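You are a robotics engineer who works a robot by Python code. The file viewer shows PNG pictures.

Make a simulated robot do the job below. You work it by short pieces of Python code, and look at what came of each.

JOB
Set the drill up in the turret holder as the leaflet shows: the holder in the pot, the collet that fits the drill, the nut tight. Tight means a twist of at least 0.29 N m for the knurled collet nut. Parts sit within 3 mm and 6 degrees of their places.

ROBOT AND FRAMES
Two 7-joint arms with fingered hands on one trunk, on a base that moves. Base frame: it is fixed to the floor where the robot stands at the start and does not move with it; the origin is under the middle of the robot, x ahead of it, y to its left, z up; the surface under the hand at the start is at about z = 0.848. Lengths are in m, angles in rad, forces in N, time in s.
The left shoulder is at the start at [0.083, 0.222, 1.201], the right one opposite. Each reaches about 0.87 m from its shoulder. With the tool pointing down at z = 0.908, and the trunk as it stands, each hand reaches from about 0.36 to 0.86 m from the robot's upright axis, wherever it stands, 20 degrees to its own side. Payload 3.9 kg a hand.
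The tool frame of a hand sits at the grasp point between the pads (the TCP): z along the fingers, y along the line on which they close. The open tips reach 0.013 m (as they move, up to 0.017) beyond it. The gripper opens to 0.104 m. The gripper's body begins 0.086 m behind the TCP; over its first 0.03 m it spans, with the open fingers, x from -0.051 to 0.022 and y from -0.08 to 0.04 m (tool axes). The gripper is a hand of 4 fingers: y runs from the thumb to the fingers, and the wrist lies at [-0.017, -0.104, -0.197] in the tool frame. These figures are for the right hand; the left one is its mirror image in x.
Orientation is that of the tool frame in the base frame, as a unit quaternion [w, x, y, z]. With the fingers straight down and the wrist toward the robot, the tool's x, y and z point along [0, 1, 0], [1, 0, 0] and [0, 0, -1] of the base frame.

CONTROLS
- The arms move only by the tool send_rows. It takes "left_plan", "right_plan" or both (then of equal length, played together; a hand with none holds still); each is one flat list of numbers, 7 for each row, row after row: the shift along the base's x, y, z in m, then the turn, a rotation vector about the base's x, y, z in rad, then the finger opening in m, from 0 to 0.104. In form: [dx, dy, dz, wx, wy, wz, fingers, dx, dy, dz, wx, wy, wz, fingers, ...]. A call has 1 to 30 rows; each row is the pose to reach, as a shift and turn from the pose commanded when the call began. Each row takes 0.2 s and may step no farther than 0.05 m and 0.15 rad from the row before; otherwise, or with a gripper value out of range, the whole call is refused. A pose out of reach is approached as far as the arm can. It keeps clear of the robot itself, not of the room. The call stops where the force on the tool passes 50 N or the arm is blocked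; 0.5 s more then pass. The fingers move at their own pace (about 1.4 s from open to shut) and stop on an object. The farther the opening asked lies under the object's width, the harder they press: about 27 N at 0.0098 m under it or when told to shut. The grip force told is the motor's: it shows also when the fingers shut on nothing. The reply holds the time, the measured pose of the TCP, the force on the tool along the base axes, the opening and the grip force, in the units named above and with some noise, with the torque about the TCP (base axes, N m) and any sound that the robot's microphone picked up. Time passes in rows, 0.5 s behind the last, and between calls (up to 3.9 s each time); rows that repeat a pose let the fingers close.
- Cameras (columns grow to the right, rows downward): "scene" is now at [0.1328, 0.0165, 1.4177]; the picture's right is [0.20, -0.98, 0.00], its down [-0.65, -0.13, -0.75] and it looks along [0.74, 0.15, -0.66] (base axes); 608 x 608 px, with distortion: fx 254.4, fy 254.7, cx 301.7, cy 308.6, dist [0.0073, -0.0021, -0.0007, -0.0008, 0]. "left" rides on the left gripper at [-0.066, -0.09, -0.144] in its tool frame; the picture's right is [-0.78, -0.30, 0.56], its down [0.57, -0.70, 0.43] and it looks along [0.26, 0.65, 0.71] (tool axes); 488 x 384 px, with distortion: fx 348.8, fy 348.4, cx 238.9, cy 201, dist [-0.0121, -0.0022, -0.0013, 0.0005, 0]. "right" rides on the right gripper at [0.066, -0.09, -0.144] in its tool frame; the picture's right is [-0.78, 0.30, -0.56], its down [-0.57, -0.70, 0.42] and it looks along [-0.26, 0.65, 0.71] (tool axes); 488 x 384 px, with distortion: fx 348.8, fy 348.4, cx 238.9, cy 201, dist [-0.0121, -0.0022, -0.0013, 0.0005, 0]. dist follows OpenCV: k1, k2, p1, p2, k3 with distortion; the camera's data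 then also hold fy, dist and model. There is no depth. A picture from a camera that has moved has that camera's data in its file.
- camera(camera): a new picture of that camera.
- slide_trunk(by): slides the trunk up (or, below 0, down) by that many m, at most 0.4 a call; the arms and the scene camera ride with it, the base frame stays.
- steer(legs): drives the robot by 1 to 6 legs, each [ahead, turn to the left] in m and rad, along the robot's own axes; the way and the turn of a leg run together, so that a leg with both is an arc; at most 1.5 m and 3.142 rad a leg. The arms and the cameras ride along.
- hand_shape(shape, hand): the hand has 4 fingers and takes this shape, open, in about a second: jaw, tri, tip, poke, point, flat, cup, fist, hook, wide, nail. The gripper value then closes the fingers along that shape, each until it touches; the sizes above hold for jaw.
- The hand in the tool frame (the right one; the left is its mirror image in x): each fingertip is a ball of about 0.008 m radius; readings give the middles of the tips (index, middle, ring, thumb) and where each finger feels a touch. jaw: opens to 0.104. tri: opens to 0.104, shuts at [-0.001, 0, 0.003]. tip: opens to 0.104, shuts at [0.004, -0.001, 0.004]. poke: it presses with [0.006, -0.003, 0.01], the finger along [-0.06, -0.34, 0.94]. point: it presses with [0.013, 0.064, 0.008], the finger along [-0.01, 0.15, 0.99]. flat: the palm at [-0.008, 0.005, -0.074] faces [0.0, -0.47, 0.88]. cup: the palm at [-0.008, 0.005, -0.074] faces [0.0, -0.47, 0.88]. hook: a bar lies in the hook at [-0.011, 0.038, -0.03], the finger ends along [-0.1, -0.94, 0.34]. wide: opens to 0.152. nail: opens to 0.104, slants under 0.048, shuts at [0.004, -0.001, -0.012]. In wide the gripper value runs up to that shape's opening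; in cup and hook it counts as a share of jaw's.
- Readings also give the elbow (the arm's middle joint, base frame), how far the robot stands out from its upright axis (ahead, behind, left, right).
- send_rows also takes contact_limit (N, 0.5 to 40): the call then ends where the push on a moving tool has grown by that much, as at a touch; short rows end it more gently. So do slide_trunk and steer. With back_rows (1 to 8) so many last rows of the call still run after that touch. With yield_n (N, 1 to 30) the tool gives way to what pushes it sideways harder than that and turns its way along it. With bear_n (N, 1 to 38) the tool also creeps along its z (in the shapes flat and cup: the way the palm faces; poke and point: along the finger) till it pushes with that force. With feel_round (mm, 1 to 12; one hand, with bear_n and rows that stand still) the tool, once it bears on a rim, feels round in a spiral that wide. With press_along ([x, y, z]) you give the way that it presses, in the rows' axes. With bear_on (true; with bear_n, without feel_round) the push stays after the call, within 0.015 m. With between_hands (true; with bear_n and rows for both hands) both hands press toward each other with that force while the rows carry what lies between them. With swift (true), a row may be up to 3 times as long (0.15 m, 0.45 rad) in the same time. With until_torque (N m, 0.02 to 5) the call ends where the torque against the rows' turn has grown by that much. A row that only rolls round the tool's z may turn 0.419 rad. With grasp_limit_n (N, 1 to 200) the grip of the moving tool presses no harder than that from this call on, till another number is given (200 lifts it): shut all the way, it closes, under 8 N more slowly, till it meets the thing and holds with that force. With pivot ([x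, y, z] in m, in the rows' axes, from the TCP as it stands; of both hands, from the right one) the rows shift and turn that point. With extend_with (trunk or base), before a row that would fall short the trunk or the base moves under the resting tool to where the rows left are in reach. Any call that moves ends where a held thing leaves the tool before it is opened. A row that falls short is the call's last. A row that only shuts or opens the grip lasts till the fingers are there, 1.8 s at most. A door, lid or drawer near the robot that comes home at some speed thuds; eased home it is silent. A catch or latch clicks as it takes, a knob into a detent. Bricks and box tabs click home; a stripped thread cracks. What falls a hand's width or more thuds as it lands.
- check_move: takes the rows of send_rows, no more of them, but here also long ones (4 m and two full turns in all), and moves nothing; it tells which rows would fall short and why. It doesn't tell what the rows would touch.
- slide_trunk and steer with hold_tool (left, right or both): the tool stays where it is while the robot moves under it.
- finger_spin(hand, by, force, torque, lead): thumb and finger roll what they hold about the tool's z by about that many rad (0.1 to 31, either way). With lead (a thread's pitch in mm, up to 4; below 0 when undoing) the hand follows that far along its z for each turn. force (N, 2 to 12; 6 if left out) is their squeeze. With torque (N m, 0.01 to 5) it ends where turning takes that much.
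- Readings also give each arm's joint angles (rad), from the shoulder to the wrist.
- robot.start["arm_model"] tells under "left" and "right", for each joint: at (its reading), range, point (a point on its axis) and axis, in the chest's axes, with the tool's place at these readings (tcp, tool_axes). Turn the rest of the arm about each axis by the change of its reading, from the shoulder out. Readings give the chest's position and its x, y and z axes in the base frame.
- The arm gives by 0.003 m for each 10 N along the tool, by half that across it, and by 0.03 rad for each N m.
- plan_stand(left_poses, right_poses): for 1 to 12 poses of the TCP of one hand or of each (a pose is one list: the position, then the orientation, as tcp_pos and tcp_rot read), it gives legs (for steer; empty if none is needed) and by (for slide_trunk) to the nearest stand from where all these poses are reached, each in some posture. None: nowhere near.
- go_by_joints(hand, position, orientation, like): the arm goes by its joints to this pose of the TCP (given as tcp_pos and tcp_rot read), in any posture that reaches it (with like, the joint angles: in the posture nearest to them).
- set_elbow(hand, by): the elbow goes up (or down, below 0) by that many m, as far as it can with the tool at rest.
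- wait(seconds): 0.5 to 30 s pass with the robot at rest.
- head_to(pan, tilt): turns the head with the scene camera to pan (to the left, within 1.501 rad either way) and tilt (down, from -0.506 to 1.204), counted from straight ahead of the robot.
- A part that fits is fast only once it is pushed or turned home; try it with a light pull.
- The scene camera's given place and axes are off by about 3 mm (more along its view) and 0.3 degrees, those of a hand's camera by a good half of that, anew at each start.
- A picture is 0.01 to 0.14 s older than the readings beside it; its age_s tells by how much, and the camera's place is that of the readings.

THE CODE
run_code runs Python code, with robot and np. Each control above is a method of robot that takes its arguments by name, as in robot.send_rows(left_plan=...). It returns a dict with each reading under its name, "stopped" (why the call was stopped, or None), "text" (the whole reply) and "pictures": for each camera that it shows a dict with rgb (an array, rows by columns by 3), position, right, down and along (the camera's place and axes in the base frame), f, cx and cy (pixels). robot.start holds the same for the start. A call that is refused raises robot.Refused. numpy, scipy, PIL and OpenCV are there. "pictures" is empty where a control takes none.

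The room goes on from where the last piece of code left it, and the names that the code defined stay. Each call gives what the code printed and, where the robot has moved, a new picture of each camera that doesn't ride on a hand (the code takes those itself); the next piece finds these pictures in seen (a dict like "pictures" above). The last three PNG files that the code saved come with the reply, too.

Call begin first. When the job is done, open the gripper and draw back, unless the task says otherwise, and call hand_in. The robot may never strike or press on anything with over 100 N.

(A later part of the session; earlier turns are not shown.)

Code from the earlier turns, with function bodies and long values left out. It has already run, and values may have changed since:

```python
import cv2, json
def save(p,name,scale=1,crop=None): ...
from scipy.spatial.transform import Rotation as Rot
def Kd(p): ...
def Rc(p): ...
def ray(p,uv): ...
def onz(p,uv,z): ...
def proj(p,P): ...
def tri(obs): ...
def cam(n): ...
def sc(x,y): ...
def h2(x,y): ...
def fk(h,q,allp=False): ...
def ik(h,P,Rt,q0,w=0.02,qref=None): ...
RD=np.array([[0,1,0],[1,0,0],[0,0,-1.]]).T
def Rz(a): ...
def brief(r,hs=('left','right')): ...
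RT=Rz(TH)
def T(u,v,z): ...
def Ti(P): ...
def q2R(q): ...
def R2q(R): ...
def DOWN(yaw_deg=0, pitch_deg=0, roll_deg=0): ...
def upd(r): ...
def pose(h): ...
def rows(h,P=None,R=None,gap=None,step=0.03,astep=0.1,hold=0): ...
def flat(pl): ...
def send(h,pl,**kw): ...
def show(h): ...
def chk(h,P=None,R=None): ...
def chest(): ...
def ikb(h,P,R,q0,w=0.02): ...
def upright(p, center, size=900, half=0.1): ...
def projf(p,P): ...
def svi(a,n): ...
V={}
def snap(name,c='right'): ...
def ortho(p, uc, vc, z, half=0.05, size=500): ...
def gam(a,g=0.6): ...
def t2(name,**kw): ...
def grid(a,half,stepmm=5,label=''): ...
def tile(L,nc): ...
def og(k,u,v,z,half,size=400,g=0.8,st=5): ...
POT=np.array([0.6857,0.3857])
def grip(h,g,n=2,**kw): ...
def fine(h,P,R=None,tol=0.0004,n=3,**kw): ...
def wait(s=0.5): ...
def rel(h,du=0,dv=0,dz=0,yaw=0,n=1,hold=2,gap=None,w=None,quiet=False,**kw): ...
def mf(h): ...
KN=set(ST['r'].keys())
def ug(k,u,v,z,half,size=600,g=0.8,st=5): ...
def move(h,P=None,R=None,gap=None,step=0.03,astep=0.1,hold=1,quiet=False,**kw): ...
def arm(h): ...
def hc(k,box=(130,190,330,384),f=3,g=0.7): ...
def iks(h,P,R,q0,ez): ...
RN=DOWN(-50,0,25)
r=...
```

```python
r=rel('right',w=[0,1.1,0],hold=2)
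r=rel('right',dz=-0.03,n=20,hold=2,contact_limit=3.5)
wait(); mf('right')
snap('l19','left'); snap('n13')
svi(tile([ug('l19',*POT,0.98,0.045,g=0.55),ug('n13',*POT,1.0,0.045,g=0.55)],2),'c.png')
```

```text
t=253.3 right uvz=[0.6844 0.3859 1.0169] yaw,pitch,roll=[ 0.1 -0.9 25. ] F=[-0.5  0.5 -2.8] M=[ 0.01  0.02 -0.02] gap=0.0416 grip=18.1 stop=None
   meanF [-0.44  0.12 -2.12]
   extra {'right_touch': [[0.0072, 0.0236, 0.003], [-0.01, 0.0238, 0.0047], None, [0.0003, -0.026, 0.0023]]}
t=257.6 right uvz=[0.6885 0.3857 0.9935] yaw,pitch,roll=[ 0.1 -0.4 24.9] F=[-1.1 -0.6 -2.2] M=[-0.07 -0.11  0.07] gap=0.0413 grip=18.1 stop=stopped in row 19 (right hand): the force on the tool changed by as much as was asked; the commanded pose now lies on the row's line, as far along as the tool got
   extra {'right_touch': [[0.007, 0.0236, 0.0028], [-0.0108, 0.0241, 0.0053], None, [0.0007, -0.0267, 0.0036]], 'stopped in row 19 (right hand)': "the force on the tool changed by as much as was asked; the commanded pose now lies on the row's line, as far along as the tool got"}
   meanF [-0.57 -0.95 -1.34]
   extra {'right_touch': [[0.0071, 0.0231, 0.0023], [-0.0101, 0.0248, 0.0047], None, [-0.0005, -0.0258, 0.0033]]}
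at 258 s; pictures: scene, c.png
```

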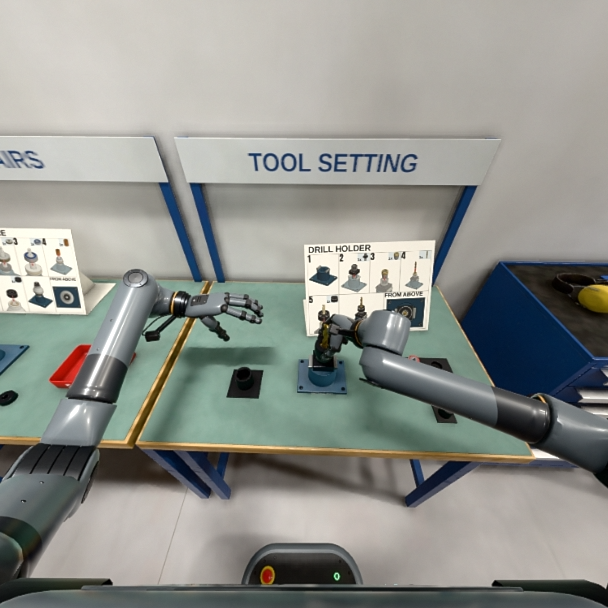

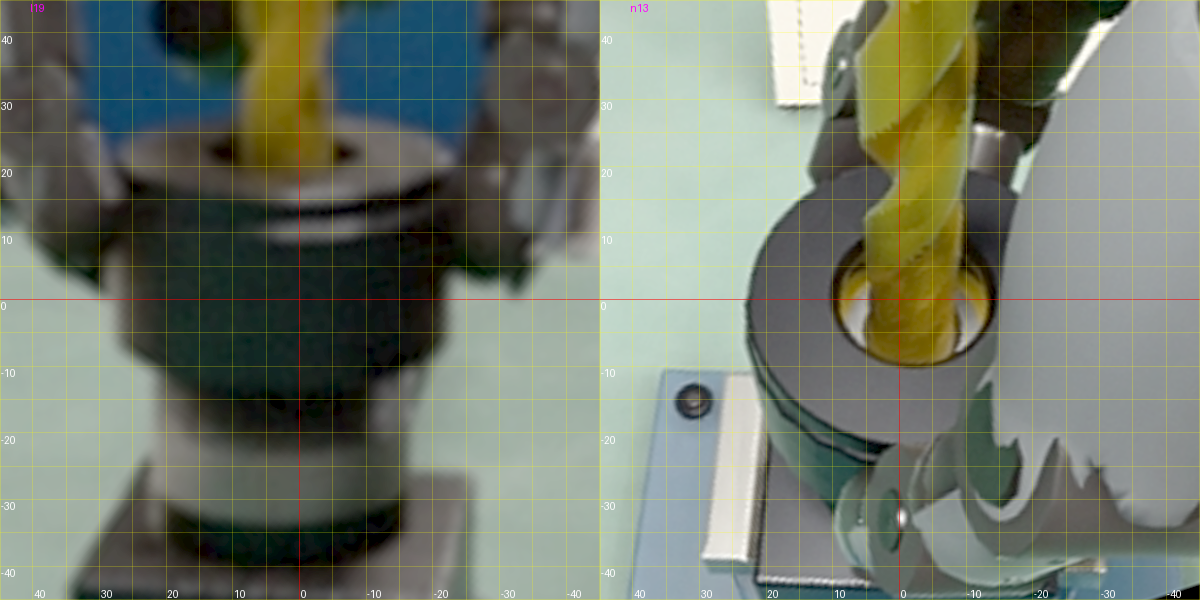

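```python
for i in range(4):
    r=rel('right',dz=-0.0015,n=2,hold=3)
    if r['right_mean force'][2]>1.5: break
snap('l20','left'); snap('n14')
svi(tile([ug('l20',*POT,0.98,0.045,g=0.55),ug('n14',*POT,1.0,0.045,g=0.55)],2),'c.png')
print(r['text'])
```

```text
t=259.1 right uvz=[0.6884 0.3857 0.9932] yaw,pitch,roll=[ 0.1 -0.7 25.3] F=[ 1.3 -1.6  2.5] M=[-0.05 -0.14  0.03] gap=0.0411 grip=18.4 stop=None
   meanF [ 1.48 -1.49  1.92]
   extra {'right_touch': [[0.0067, 0.023, 0.003], [-0.0091, 0.0233, 0.0051], None, [0.0001, -0.026, 0.0028]]}
time_s: 259.1
left_tcp_pos: [0.8502, 0.3738, 1.0312]
left_tcp_rot: [0.324, 0.941, -0.095, -0.033]
left_wrist_force: [0.0, 1.0, 0.5]
left_mean force: [0.31, 0.16, -0.5]
left_moment: [0.0, -0.01, -0.02]
left_finger_gap: 0.1039
left_grip_force: 0.1
left_shape: jaw
left_fingertips: [[-0.0119, 0.0592, 0.0035], [0.0108, 0.0601, 0.0043], [0.0344, 0.0604, 0.0001], [0.0003, -0.0604, 0.0009]]
left_joint angles: [0.456, 0.525, 0.003, 1.464, 1.81, -1.532, -1.203]
left_elbow: [0.5692, 0.6575, 1.0891]
right_tcp_pos: [0.7692, 0.1758, 0.9932]
right_tcp_rot: [-0.136, 0.781, 0.584, 0.172]
right_wrist_force: [0.8, -1.9, 2.5]
right_mean force: [1.0, -1.85, 1.92]
right_moment: [-0.09, -0.12, 0.03]
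right_finger_gap: 0.0411
right_grip_force: 18.4
right_shape: tri
right_fingertips: [[0.0087, 0.0285, 0.004], [-0.0109, 0.0286, 0.0039], [-0.03, -0.0051, -0.0645], [0.0, -0.0318, 0.003]]
right_touch: [[0.0067, 0.023, 0.003], [-0.0091, 0.0233, 0.0051], -, [0.0001, -0.026, 0.0028]]
right_joint angles: [0.571, 0.958, -0.963, 2.119, 0.478, -0.972, 1.482]
right_elbow: [0.3641, -0.1026, 1.1586]
right joints allow a turn about the tool's z of: [1.92, -0.698]
trunk travel left (down, up): [-0.747, 0.193]
robot x, y, heading: [0.2556, 0.3691, -0.261]
stands out: [0.628, 0.244, 0.423, 0.502]
chest position: [0.2542, 0.3701, 1.2936]
chest axes: [[0.9666, -0.2563, -0.0002], [0.2563, 0.9666, 0.0001], [0.0002, -0.0002, 1.0]]
head pan, tilt: [0.002, 0.75]
at 259 s; pictures: scene, c.png
```

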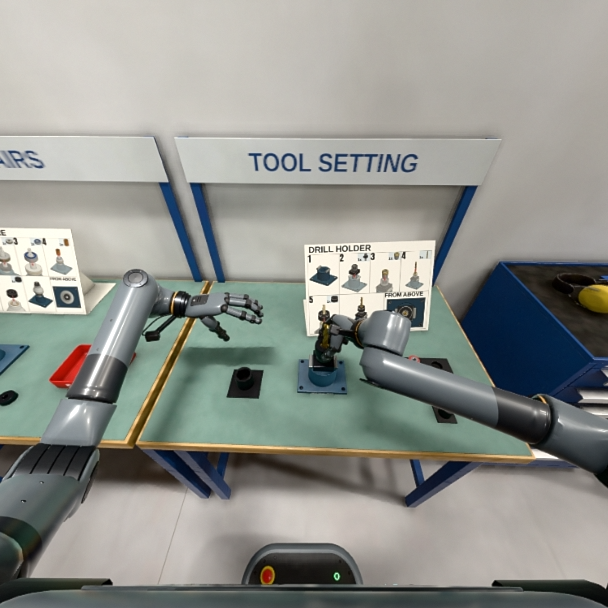

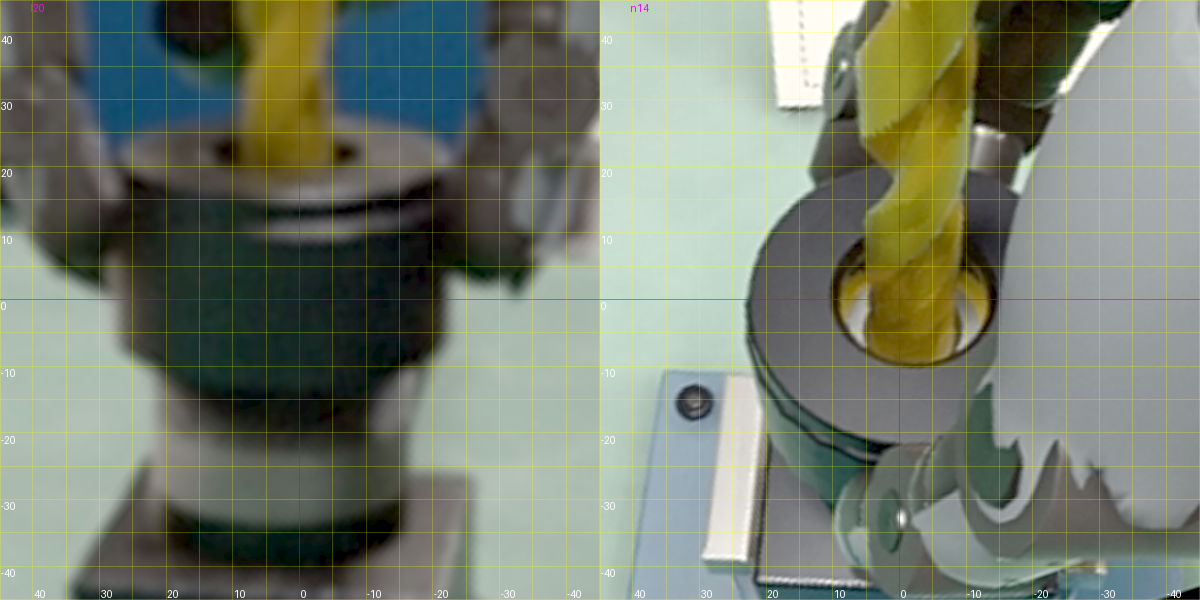

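```python
def yawnow(h='right'):
    p,R=pose(h); return Rot.from_matrix(RT.T@R@RD.T).as_euler('ZYX',degrees=True)[0]
def turnrows(deg,gap,per=0.1,dz=0,hold=2):
    a=np.radians(deg); n=int(np.ceil(abs(a)/per))
    pl=[[0,0,dz*i/n,0,0,a*i/n,gap] for i in range(1,n+1)]
    return pl+[pl[-1]]*hold
def notes(r): 
    L=[l for l in r['text'].split('\n') if l.split(':')[0] not in KN and not l.startswith('right_touch')]
    if L: print('   notes',L)
print(robot.check_move(right_plan=flat(turnrows(100,0,0.14,hold=0)))['text'])
print(robot.check_move(right_plan=flat(turnrows(-25,0,0.14,hold=0)))['text'])
r=send('right',turnrows(-20,0.0,0.05),until_torque=0.2); show('right'); mf('right'); notes(r); arm('right')
snap('l21','left'); snap('n15')
svi(tile([ug('l21',*POT,0.98,0.045,g=0.55),ug('n15',*POT,1.0,0.045,g=0.55)],2),'c.png')
```

```text
every row is in reach
right fingertips at the last pose, as now bent (base frame): [[0.761, 0.206, 0.991], [0.779, 0.205, 0.982], [0.821, 0.167, 1.036], [0.763, 0.145, 0.989]]
every row is in reach
right fingertips at the last pose, as now bent (base frame): [[0.795, 0.166, 0.991], [0.784, 0.152, 0.982], [0.728, 0.139, 1.036], [0.744, 0.199, 0.989]]
t=261.0 right uvz=[0.6862 0.3846 0.9933] yaw,pitch,roll=[-19.8  -0.5  25.1] F=[ 2.2 -1.4  3.4] M=[-0.09 -0.11  0.09] gap=0.0411 grip=18.1 stop=None
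   meanF [ 2.26 -1.75  2.33]
   extra {'right_touch': [[0.0075, 0.0238, 0.0035], [-0.0108, 0.0241, 0.0056], None, [-0.0009, -0.0251, 0.0029]]}
   q [0.524, 0.812, -0.97, 2.126, 0.206, -1.283, 1.806] elbow [0.3761 0.0311 1.1211]
at 261 s; pictures: scene, c.png
```

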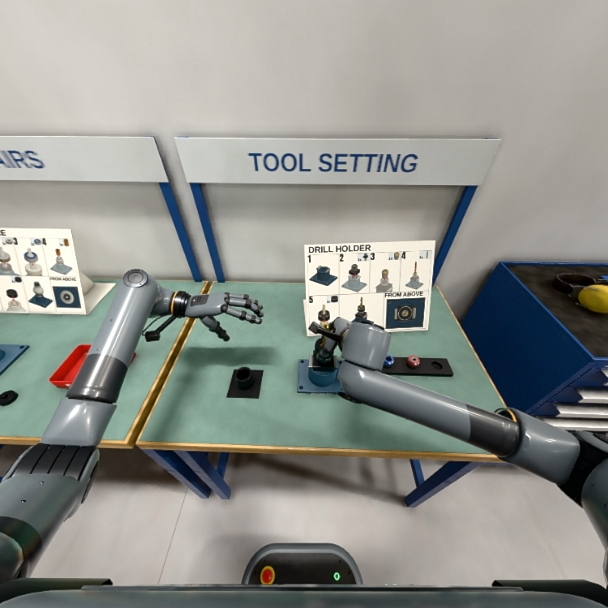

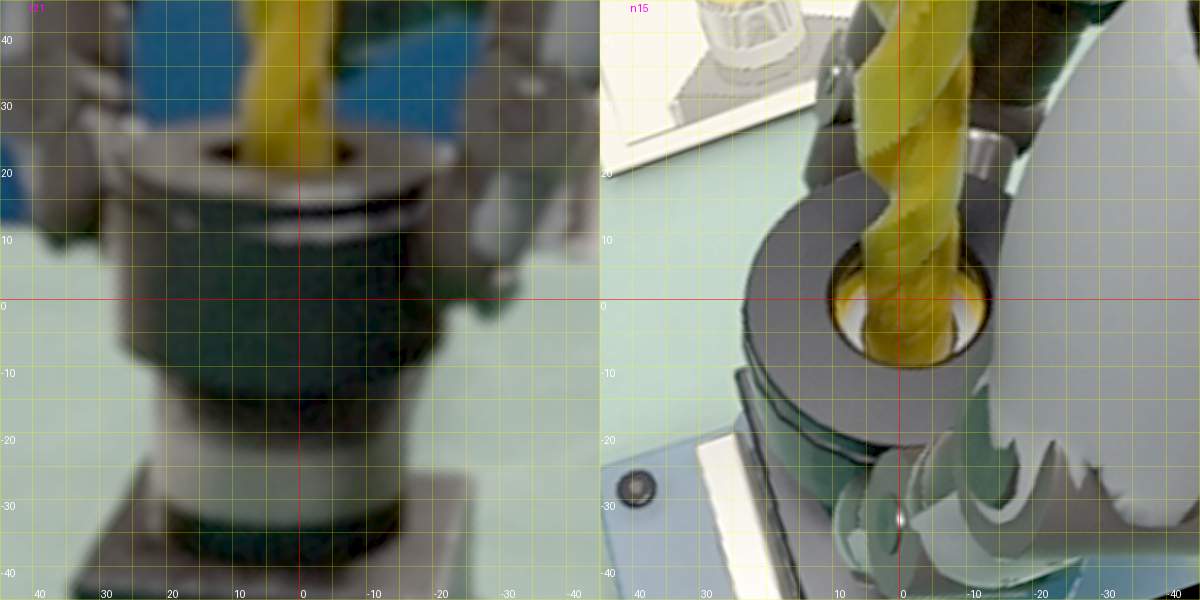

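```python
r=grip('right',0.070,n=2); show('right'); mf('right')
snap('l22','left')
r=send('right',turnrows(110,0.070,0.1),contact_limit=4); show('right'); mf('right'); notes(r); arm('right')
snap('l23','left'); snap('n16')
svi(tile([ug('l22',*POT,0.98,0.045,400,g=0.55),ug('l23',*POT,0.98,0.045,400,g=0.55),og('n16',*POT,1.0,0.045,400,g=0.55)],3),'c.png')
save(V['n16'],'a.png',2)
```

```text
t=263.4 right uvz=[0.6868 0.3852 0.9924] yaw,pitch,roll=[-19.8  -0.8  25.1] F=[ 0.1 -0.2  0.6] M=[-0.   -0.02  0.  ] gap=0.0727 grip=0.0 stop=None
   meanF [-0.08 -0.24 -0.45]
t=268.1 right uvz=[0.6852 0.3858 0.9917] yaw,pitch,roll=[90.3 -0.7 25.2] F=[ 0.2  0.3 -0.1] M=[ 0.01 -0.01  0.03] gap=0.0728 grip=0.0 stop=None
   meanF [-0.26  0.05 -0.31]
   q [1.059, 0.668, -0.963, 1.285, 1.953, -1.424, -0.719] elbow [0.4869 0.1023 1.2118]
at 268 s; pictures: scene, c.png, a.png
```

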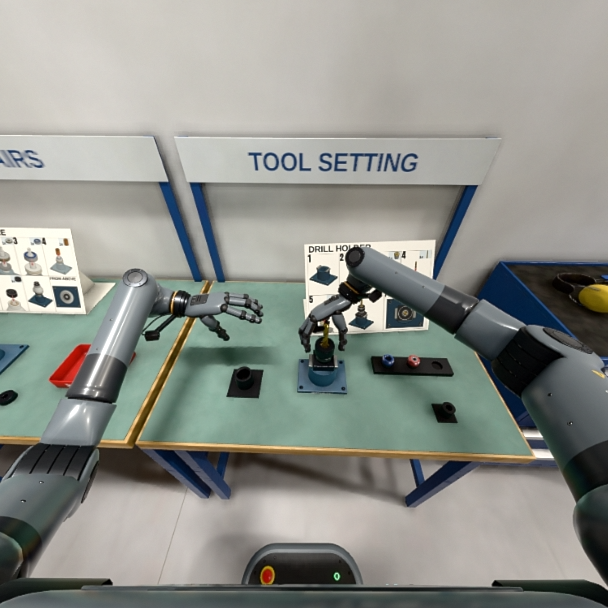

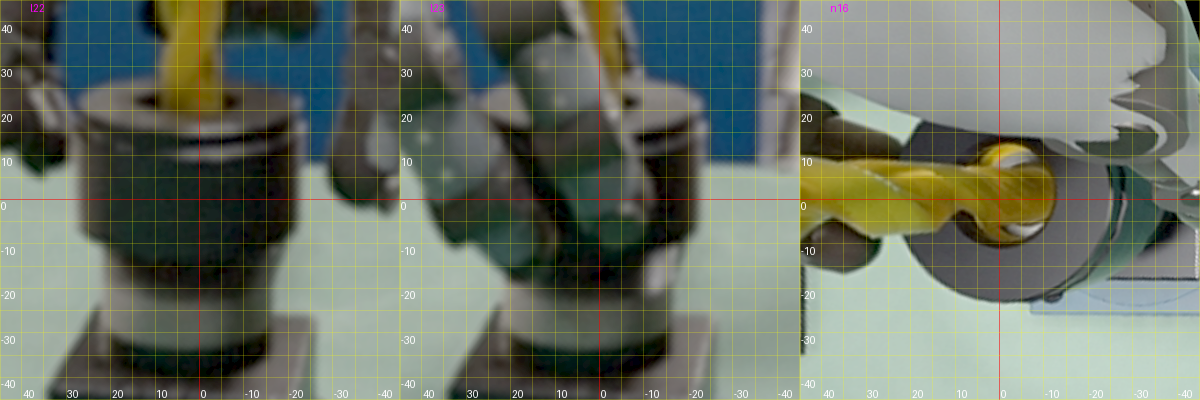

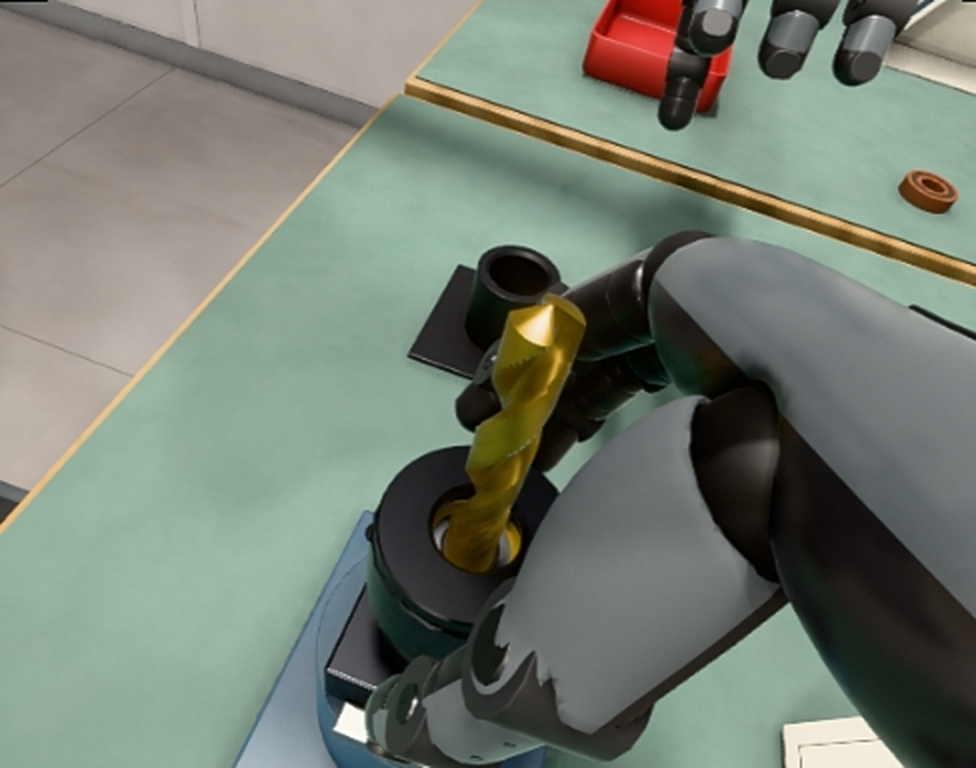

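```python
def nuttop(k):
    a=upright(V[k],T(*POT,0.98),600,0.045).astype(float).mean(2)
    # vertical profile over the nut's near rim, right of the drill; and its lower rim
    pr=a[:,300:380].mean(1); g=np.gradient(cv2.GaussianBlur(pr[:,None],(0,0),2)[:,0])
    return pr
REF=nuttop('l22')
def sink(k):
    pr=nuttop(k); seg=slice(185,275); best=[]
    for s in np.arange(-10,70,0.25):
        x=np.interp(np.arange(600)[seg]+s,np.arange(600),pr)
        best.append((np.corrcoef(x,REF[seg])[0,1],s))
    c,s=max(best); return round(s*0.15,2),round(c,3)
r=grip('right',0.0,n=6,grasp_limit_n=18); show('right'); mf('right')
r=rel('right',dz=-0.001,hold=3)
r=send('right',turnrows(-110,0.0,0.08,dz=-0.0005),until_torque=0.2); show('right'); mf('right'); notes(r); arm('right')
snap('l24','left'); snap('n17'); print(sink('l21'),sink('l24'))
svi(tile([ug('l24',*POT,0.98,0.045,g=0.55),ug('n17',*POT,1.0,0.045,g=0.55)],2),'c.png')
```

```text
t=270.9 right uvz=[0.6858 0.3862 0.9907] yaw,pitch,roll=[90.3 -0.8 25.2] F=[0.  1.8 0.1] M=[-0.01 -0.02  0.03] gap=0.0422 grip=17.8 stop=None
   meanF [-0.29  0.77  0.04]
   extra {'right_touch': [[0.0064, 0.0229, 0.0031], [-0.0097, 0.0228, 0.0049], None, [-0.0001, -0.0266, 0.0025]]}
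t=271.8 right uvz=[0.6857 0.386  0.9904] yaw,pitch,roll=[90.3 -0.7 25.2] F=[0.5 2.  1.4] M=[-0.   -0.02  0.06] gap=0.0422 grip=17.2 stop=None
   meanF [-0.7   1.91  1.43]
   extra {'right_touch': [[0.0074, 0.0229, 0.0034], [-0.0099, 0.0232, 0.0033], None, [0.0004, -0.0269, 0.0033]]}
t=277.1 right uvz=[0.686  0.384  0.9904] yaw,pitch,roll=[-19.9  -0.6  25.3] F=[ 1.1 -1.6  1.9] M=[-0.05 -0.07  0.03] gap=0.0411 grip=18.6 stop=None
   meanF [ 2.18 -1.34  1.67]
   extra {'right_touch': [[0.007, 0.0232, 0.0025], [-0.0106, 0.0241, 0.005], None, [0.0002, -0.0265, 0.0029]]}
   q [0.55, 0.836, -0.998, 2.128, 0.22, -1.269, 1.838] elbow [0.3843 0.0282 1.1301]
(np.float64(0.08), np.float64(0.999)) (np.float64(0.45), np.float64(0.998))
at 277 s; pictures: scene, c.png
```

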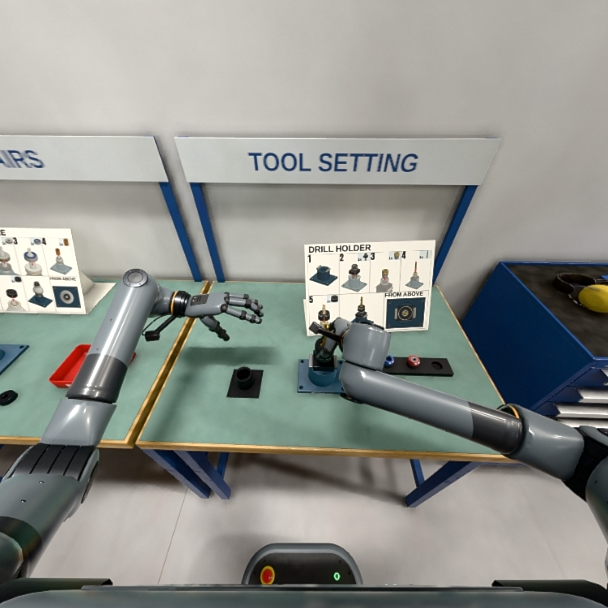

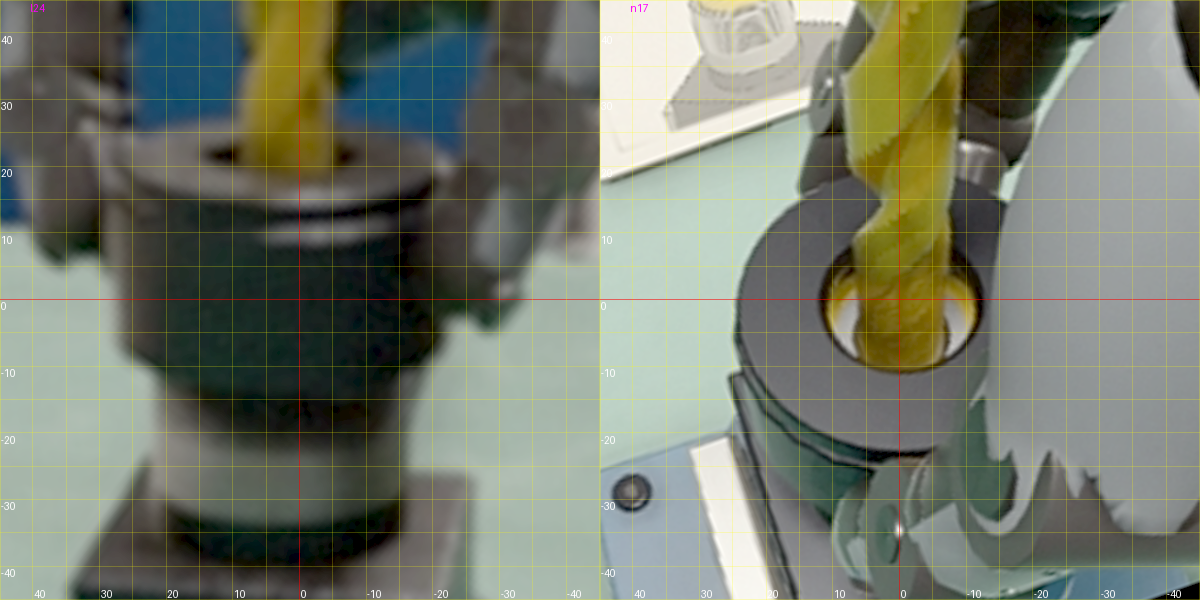

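```python
TURN=[20,110]; SK=[0.45]
def back(zt,to=90):
    r=grip('right',0.070,n=2)
    p,R=pose('right'); a=to-yawnow()
    pl=turnrows(a,0.070,0.11)
    d=T(0.6857,0.3857,zt)-p; d[:2]*=0.5
    n=len(pl)-2
    pl=[list(np.r_[d*min(1,(i+1)/n),row[3:]]) for i,row in enumerate(pl)]
    r=send('right',pl,contact_limit=5); notes(r)
    if r['stopped']: show('right'); raise RuntimeError('touch on return')
def stroke(lim=0.2):
    back(0.9925-SK[-1]/1000)
    r=grip('right',0.0,n=6,grasp_limit_n=18); f0=Ti(r['right_mean force']).round(1); tc=r.get('right_touch')
    r=rel('right',dz=-0.0008,hold=1,quiet=True)
    y0=yawnow()
    r=send('right',turnrows(-110,0.0,0.08,dz=-0.0005),until_torque=lim); print('grip F',f0,tc); show('right'); notes(r)
    TURN.append(y0-yawnow())
    snap('lx','left'); s=sink('lx'); SK.append(float(s[0])); print('   turned',round(TURN[-1]),'total',round(sum(TURN)),'sink',s)
    return r
for i in range(3):
    r=stroke()
    if r['stopped'] or abs(r['right_moment'][2])>0.2: break
snap('n18'); arm('right')
svi(tile([ug('lx',*POT,0.98,0.045,g=0.55),ug('n18',*POT,1.0,0.045,g=0.55)],2),'c.png')
```

```text
grip F [0.  0.8 0.1] [[0.0089, 0.0228, 0.0042], [-0.0098, 0.0226, 0.0046], None, [0.0003, -0.0272, 0.0033]]
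t=291.2 right uvz=[0.6864 0.3835 0.9909] yaw,pitch,roll=[-20.1  -0.6  25.1] F=[ 0.8 -3.4  0.3] M=[-0.01  0.05  0.02] gap=0.0422 grip=17.8 stop=None
   turned 110 total 240 sink (np.float64(2.14), np.float64(0.995))
grip F [-0.1  0.4  0. ] [[0.0089, 0.0248, 0.004], [-0.0104, 0.0251, 0.0038], None, [-0.0007, -0.0265, 0.0034]]
t=305.5 right uvz=[0.6863 0.3837 0.9878] yaw,pitch,roll=[-20.5  -0.8  25.5] F=[-1.3 -2.2  0.8] M=[ 0.01 -0.02  0.01] gap=0.0421 grip=17.7 stop=None
   turned 110 total 350 sink (np.float64(2.62), np.float64(0.998))
grip F [-0.4  0.5  0.2] [[0.0081, 0.0232, 0.0022], [-0.0098, 0.0246, 0.0036], None, [-0.0014, -0.0262, 0.0026]]
t=319.4 right uvz=[0.6867 0.3845 0.9887] yaw,pitch,roll=[-19.8  -0.7  25.2] F=[2.7 1.2 1.1] M=[ 0.   -0.05  0.01] gap=0.0426 grip=18.4 stop=None
   turned 110 total 460 sink (np.float64(2.29), np.float64(0.998))
   q [0.663, 0.923, -1.126, 2.14, 0.251, -1.223, 1.957] elbow [0.3968 0.0172 1.1609]
at 319 s; pictures: scene, c.png
```

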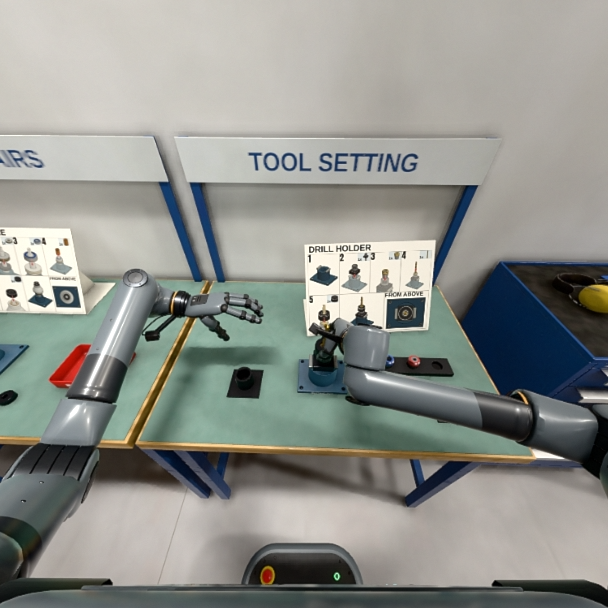

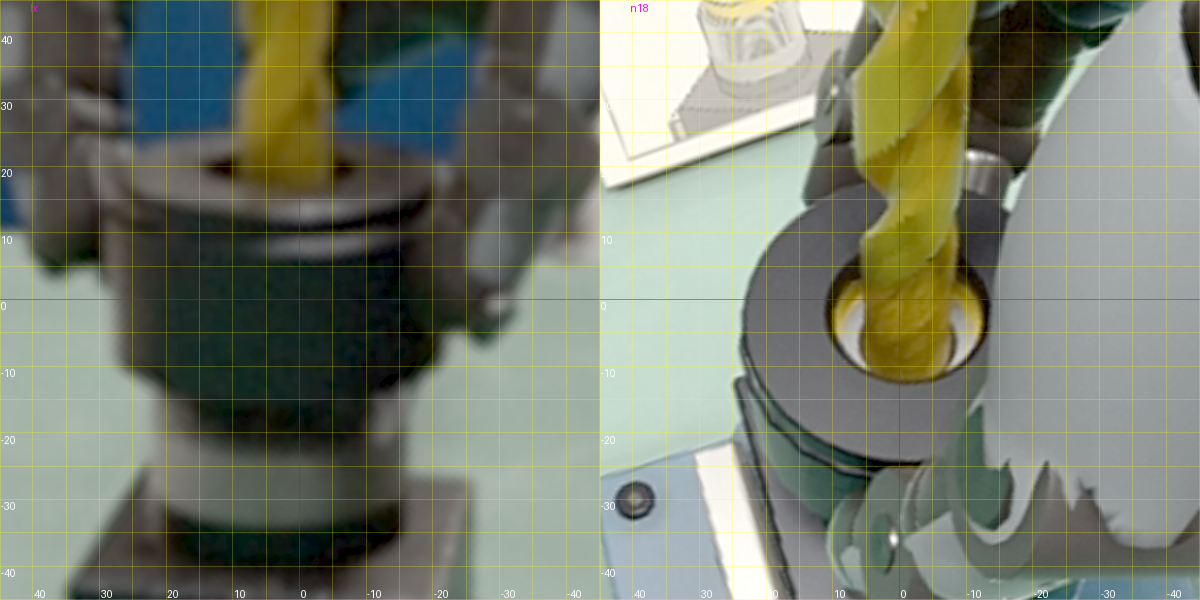

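```python
def nuttop(k):
    p=dict(V['l22']); p['rgb']=V[k]['rgb']
    a=upright(p,T(*POT,0.98),600,0.045).astype(float).mean(2)
    return a[:,300:380].mean(1)
def shift(pr,seg,rng):
    best=[]
    for s in rng:
        x=np.interp(np.arange(600)[seg]+s,np.arange(600),pr); best.append((np.corrcoef(x,REF[seg])[0,1],s))
    c,s=max(best); return s*0.15,c
def sink(k):
    pr=nuttop(k); a,c=shift(pr,slice(185,275),np.arange(-10,70,0.25)); b,c2=shift(pr,slice(490,585),np.arange(-12,12,0.25))
    return round(float(a-b),2),round(float(b),2),round(float(min(c,c2)),3)
print([sink(k) for k in ('l20','l21','l22','l24','lx')])
SK.append(sink('lx')[0])
for i in range(3):
    r=stroke()
    if r['stopped'] or abs(r['right_moment'][2])>0.2: break
snap('n19'); arm('right')
svi(tile([ug('lx',*POT,0.98,0.045,g=0.55),ug('n19',*POT,1.0,0.045,g=0.55)],2),'c.png')
```

```text
[(-0.22, 0.0, 0.999), (-0.11, 0.15, 0.999), (0.0, 0.0, 1.0), (0.38, 0.0, 0.998), (1.54, 0.15, 0.996)]
grip F [-0.3  0.1 -0.1] [[0.0078, 0.0235, 0.0039], [-0.0108, 0.0231, 0.0044], None, [-0.0019, -0.026, 0.003]]
t=333.3 right uvz=[0.6855 0.3861 0.9912] yaw,pitch,roll=[-20.2  -0.8  25.4] F=[4.7 2.9 2.6] M=[-0.01 -0.14  0.03] gap=0.0412 grip=17.9 stop=None
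   turned 110 total 570 sink (2.02, 0.07, 0.995)
grip F [-0.2  0.5  0. ] [[0.008, 0.024, 0.0037], [-0.0103, 0.0255, 0.0046], None, [0.0004, -0.0244, 0.0032]]
t=348.5 right uvz=[0.6862 0.3866 0.9885] yaw,pitch,roll=[-19.9  -0.7  25.5] F=[1.6 2.7 2.1] M=[-0.01 -0.02  0.02] gap=0.0413 grip=17.8 stop=None
   turned 110 total 680 sink (2.59, 0.22, 0.998)
grip F [ 0.   0.5 -0.1] [[0.0083, 0.0228, 0.0029], [-0.0097, 0.025, 0.0036], None, [-0.0002, -0.0257, 0.0031]]
t=363.3 right uvz=[0.6863 0.3854 0.9893] yaw,pitch,roll=[-20.   -0.5  25.1] F=[4.1 2.6 0.7] M=[-0.02 -0.04  0.07] gap=0.0425 grip=18.2 stop=None
   turned 110 total 790 sink (2.89, 0.11, 0.997)
   q [0.81, 1.0, -1.278, 2.154, 0.286, -1.175, 2.084] elbow [0.4098 0.0097 1.195 ]
at 363 s; pictures: scene, c.png
```

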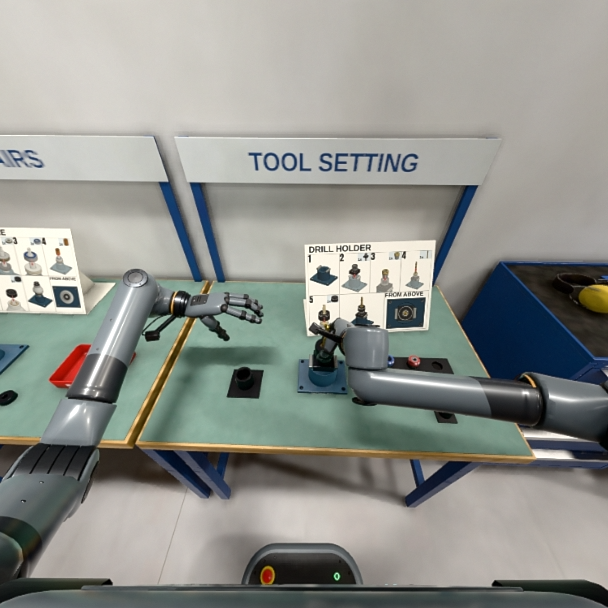

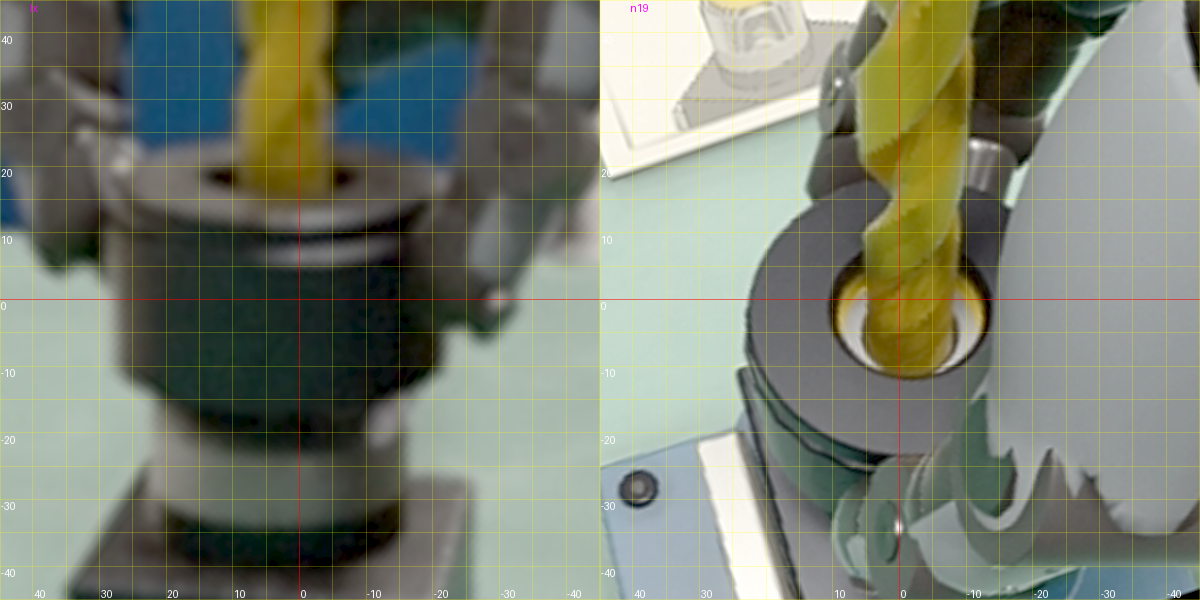

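```python
r=grip('right',0.070,n=2)
r=upd(robot.set_elbow(hand='right',by=-0.06)); show('right'); arm('right')
for i in range(3):
    r=stroke()
    if r['stopped'] or abs(r['right_moment'][2])>0.2: break
snap('n20'); arm('right')
svi(tile([ug('lx',*POT,0.98,0.045,g=0.55),ug('n20',*POT,1.0,0.045,g=0.55)],2),'c.png')
```

```text
t=366.3 right uvz=[0.6858 0.3853 0.989 ] yaw,pitch,roll=[-19.8  -0.8  25. ] F=[ 0.  -0.1  0.8] M=[ 0.03 -0.    0.02] gap=0.0718 grip=0.0 stop=None
   q [0.576, 0.859, -1.028, 2.131, 0.23, -1.258, 1.866] elbow [0.384  0.024  1.1356]
grip F [-0.4  0.5  0.1] [[0.0074, 0.0239, 0.0024], [-0.0095, 0.0246, 0.0045], None, [-0.0003, -0.0258, 0.003]]
t=379.8 right uvz=[0.6851 0.385  0.9888] yaw,pitch,roll=[-19.9  -0.6  25.2] F=[2.7 0.8 0.3] M=[-0.07 -0.03  0.04] gap=0.0417 grip=18.0 stop=None
   turned 110 total 900 sink (3.49, 0.22, 0.998)
grip F [-0.1  0.3 -0.1] [[0.0068, 0.0242, 0.0034], [-0.01, 0.0241, 0.0041], None, [-0.0001, -0.0251, 0.0031]]
t=393.9 right uvz=[0.686  0.3845 0.9884] yaw,pitch,roll=[-20.4  -0.8  25.2] F=[1.3 1.4 2.5] M=[0.01 0.   0.  ] gap=0.0422 grip=17.8 stop=None
   turned 110 total 1010 sink (3.97, 0.26, 0.996)
grip F [-0.5  0.2  0.1] [[0.0068, 0.0242, 0.0033], [-0.0103, 0.0241, 0.0052], None, [-0.0012, -0.0268, 0.0016]]
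t=408.2 right uvz=[0.6862 0.3868 0.9892] yaw,pitch,roll=[-20.2  -0.6  25.6] F=[0.7 3.5 0.5] M=[-0.06 -0.03  0.03] gap=0.0417 grip=18.2 stop=None
   turned 110 total 1120 sink (4.39, 0.26, 0.996)
   q [0.702, 0.942, -1.168, 2.142, 0.253, -1.211, 2.002] elbow [0.4017 0.0143 1.1694]
at 408 s; pictures: scene, c.png
```

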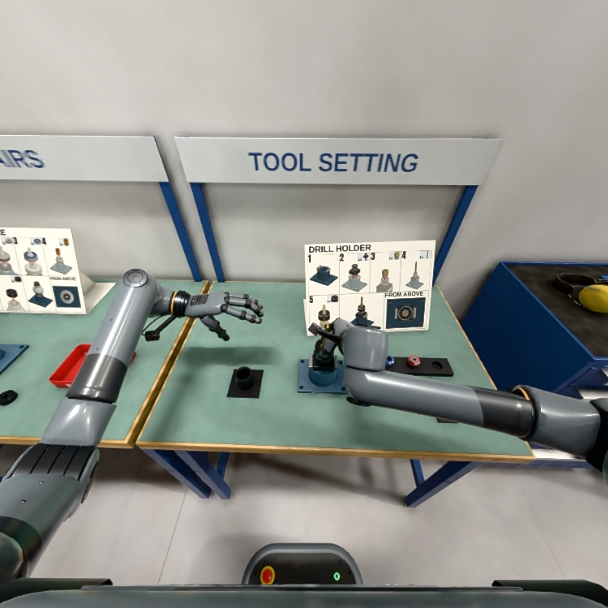

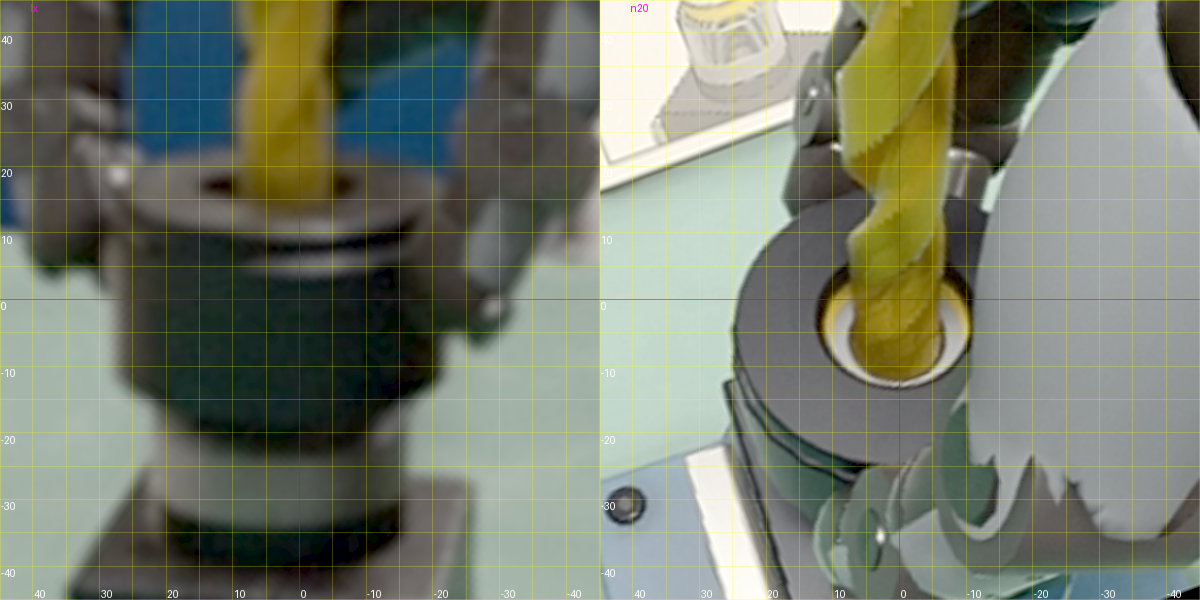

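```python
for i in range(3):
    r=stroke()
    if r['stopped'] or abs(r['right_moment'][2])>0.12: break
snap('n21'); arm('right')
svi(tile([ug('lx',*POT,0.98,0.045,g=0.55),ug('n21',*POT,1.0,0.045,g=0.55)],2),'c.png')
```

```text
grip F [-0.5  0.4 -0. ] [[0.0079, 0.0244, 0.0038], [-0.0107, 0.0261, 0.0038], None, [-0.0008, -0.0251, 0.0017]]
t=423.1 right uvz=[0.6857 0.3866 0.9857] yaw,pitch,roll=[-19.5  -0.6  25.5] F=[ 0.3  3.9 -0.4] M=[0.01 0.01 0.03] gap=0.0425 grip=18.0 stop=None
   turned 109 total 1230 sink (4.76, 0.26, 0.996)
grip F [-0.5  0.8 -0. ] [[0.0077, 0.023, 0.0034], [-0.0111, 0.0235, 0.0038], None, [-0.0007, -0.0266, 0.0026]]
t=437.6 right uvz=[0.6862 0.3851 0.9869] yaw,pitch,roll=[-20.6  -1.   25.4] F=[3.9 2.1 0.5] M=[-0.03 -0.08  0.03] gap=0.0418 grip=17.8 stop=None
   turned 110 total 1340 sink (5.1, 0.22, 0.991)
grip F [-0.2  0.5  0. ] [[0.0081, 0.0231, 0.0035], [-0.0102, 0.0238, 0.0054], None, [0.0003, -0.0274, 0.0033]]
t=452.1 right uvz=[0.6859 0.3861 0.984 ] yaw,pitch,roll=[-19.8  -0.5  25.6] F=[ 4.2 -1.5  1. ] M=[-0.06 -0.05  0.05] gap=0.0415 grip=17.9 stop=None
   turned 110 total 1449 sink (5.59, 0.49, 0.99)
   q [0.86, 1.019, -1.346, 2.149, 0.278, -1.14, 2.136] elbow [0.4195 0.0081 1.2061]
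at 452 s; pictures: scene, c.png
```

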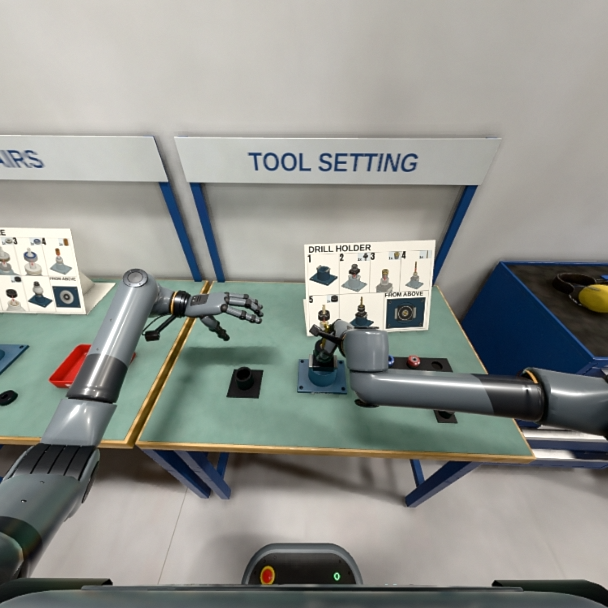

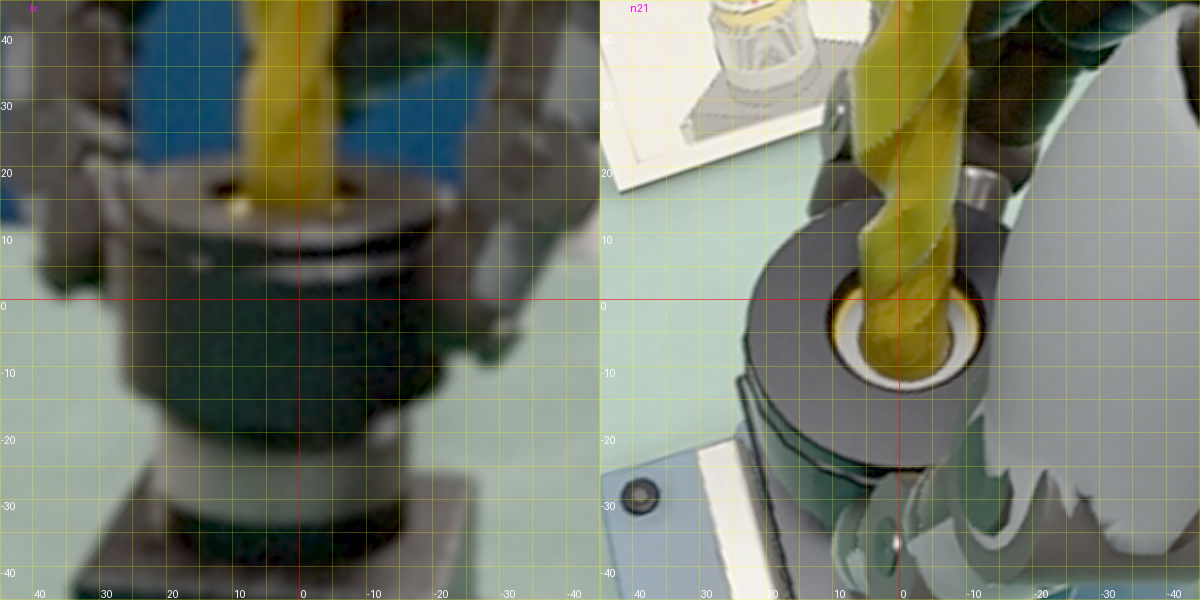

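```python
r=grip('right',0.070,n=2)
r=upd(robot.set_elbow(hand='right',by=-0.07)); show('right'); arm('right')
def mz(n=6):
    L=[];F=[]
    for i in range(n):
        r=wait(0.5); L.append(r['right_moment']);F.append(r['right_mean force'])
    L=np.array(L); print('   mean M',Ti(L.mean(0)).round(3),'sd',L[:,2].std().round(3),'F',Ti(np.mean(F,0)).round(1),'yaw',yawnow().round(1)); return L[:,2].mean()
M0=mz(8)
def slowstroke(lim=0.2):
    back(0.9925-SK[-1]/1000)
    r=grip('right',0.0,n=6,grasp_limit_n=22); print('grip F',Ti(r['right_mean force']).round(1),r.get('right_touch'))
    y0=yawnow()
    for j in range(2):
        r=send('right',turnrows(-55,0.0,0.04,dz=-0.0003),until_torque=lim); show('right'); notes(r)
        if r['stopped'] or abs(r['right_moment'][2])>0.15: break
    TURN.append(y0-yawnow())
    snap('lx','left'); s=sink('lx'); SK.append(float(s[0])); print('   turned',round(TURN[-1]),'total',round(sum(TURN)),'sink',s)
    return r
for i in range(3):
    r=slowstroke()
    if r['stopped'] or abs(r['right_moment'][2])>0.12: break
mz()
snap('n22'); arm('right')
svi(tile([ug('lx',*POT,0.98,0.045,g=0.55),ug('n22',*POT,1.0,0.045,g=0.55)],2),'c.png')
```

```text
t=454.9 right uvz=[0.6844 0.387  0.9848] yaw,pitch,roll=[-19.7  -0.8  25.4] F=[-0.1  0.1  0.4] M=[ 0.05  0.01 -0.02] gap=0.0698 grip=0.0 stop=None
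   q [0.572, 0.857, -1.038, 2.126, 0.22, -1.246, 1.873] elbow [0.3858 0.0256 1.1367]
   mean M [-0.01   0.007  0.003] sd 0.016 F [-0.   0.2 -0. ] yaw -19.7
grip F [-0.5  0.2 -0. ] [[0.0077, 0.0244, 0.0035], [-0.0096, 0.0229, 0.0047], None, [0.0007, -0.0254, 0.0027]]
t=472.5 right uvz=[0.6861 0.3863 0.9872] yaw,pitch,roll=[46.5 -0.9 24.8] F=[ 0.2 -1.   0. ] M=[ 0.04 -0.06  0.19] gap=0.0402 grip=21.8 stop=stopped in row 20 (right hand): the torque grew by the amount asked; the commanded pose is now the measured one
   notes ['stopped in row 20 (right hand): the torque grew by the amount asked; the commanded pose is now the measured one']
   turned 43 total 1493 sink (5.59, 0.49, 0.987)
   mean M [ 0.026 -0.036  0.19 ] sd 0.014 F [ 0.7 -0.4  0.1] yaw 46.5
   q [0.97, 1.045, -1.148, 1.84, 1.655, -0.726, 0.166] elbow [0.4311 0.0094 1.2404]
at 476 s; pictures: scene, c.png
```

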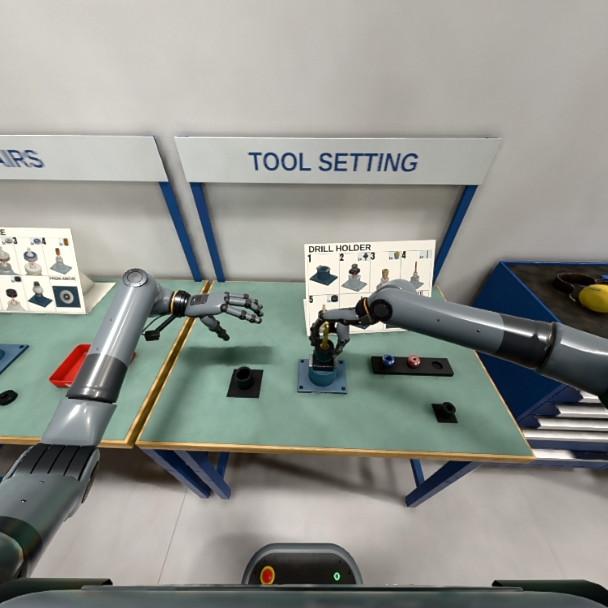

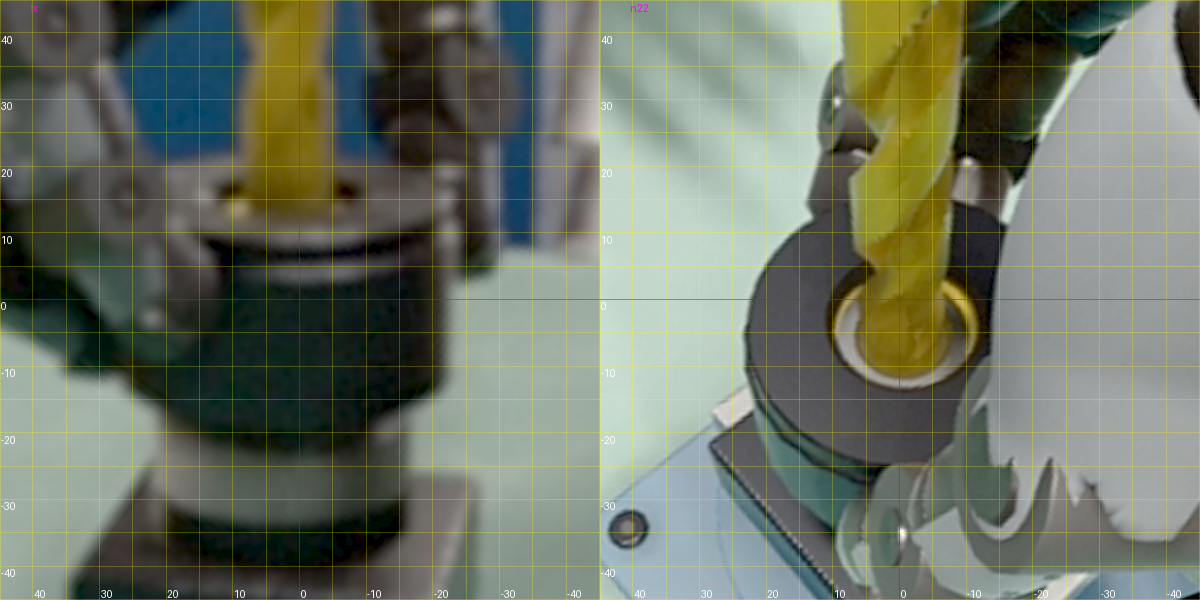

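```python
r=grip('right',0.0,n=4,grasp_limit_n=200); show('right')
m=mz(3)
for i in range(14):
    st=3 if m<0.3 else 2
    r=send('right',turnrows(-st,0.0,0.015,hold=2)); notes(r)
    m=mz(4)
    if m>=0.39 or r['stopped']: break
print(r.get('right_touch'),r['right_grip_force'])
snap('ly','left'); print(sink('ly')); snap('n23')
svi(tile([ug('ly',*POT,0.98,0.045,g=0.55),ug('n23',*POT,1.0,0.045,g=0.55)],2),'c.png')
```

```text
t=476.4 right uvz=[0.6858 0.3864 0.9873] yaw,pitch,roll=[46.4 -0.8 24.9] F=[0.5 0.  0. ] M=[ 0.04 -0.05  0.12] gap=0.0386 grip=26.9 stop=None
   mean M [ 0.028 -0.037  0.127] sd 0.012 F [ 0.1 -0.1  0.2] yaw 46.4
   mean M [-0.018 -0.018  0.232] sd 0.013 F [ 0.6  0.3 -0. ] yaw 43.9
   mean M [ 0.062 -0.122  0.227] sd 0.023 F [ 1.8 -0.9  0. ] yaw 41.0
   mean M [ 0.078 -0.097  0.248] sd 0.013 F [-0.4 -0.7  0.2] yaw 37.7
   mean M [ 0.014 -0.064  0.272] sd 0.018 F [ 2.3 -0.4 -0.1] yaw 34.8
   mean M [ 0.017 -0.068  0.308] sd 0.008 F [ 2.1 -0.9 -0.1] yaw 32.0
   mean M [ 0.014 -0.066  0.34 ] sd 0.016 F [ 2.4 -0.8  0.5] yaw 30.1
   mean M [ 0.005 -0.087  0.342] sd 0.013 F [ 2.5 -0.6  0.6] yaw 27.7
   mean M [-0.012 -0.058  0.358] sd 0.026 F [ 2.5 -0.1  0.6] yaw 26.1
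   mean M [-0.022 -0.051  0.36 ] sd 0.031 F [ 3.1 -0.1  0. ] yaw 23.8
   mean M [-0.016 -0.026  0.402] sd 0.016 F [-0.2 -0.8  0.1] yaw 22.2
[[0.0063, 0.0244, 0.0034], [-0.0098, 0.0238, 0.0037], None, [0.0001, -0.0264, 0.0029]] 27.1
(5.7, 0.53, 0.987)
at 510 s; pictures: scene, c.png
```

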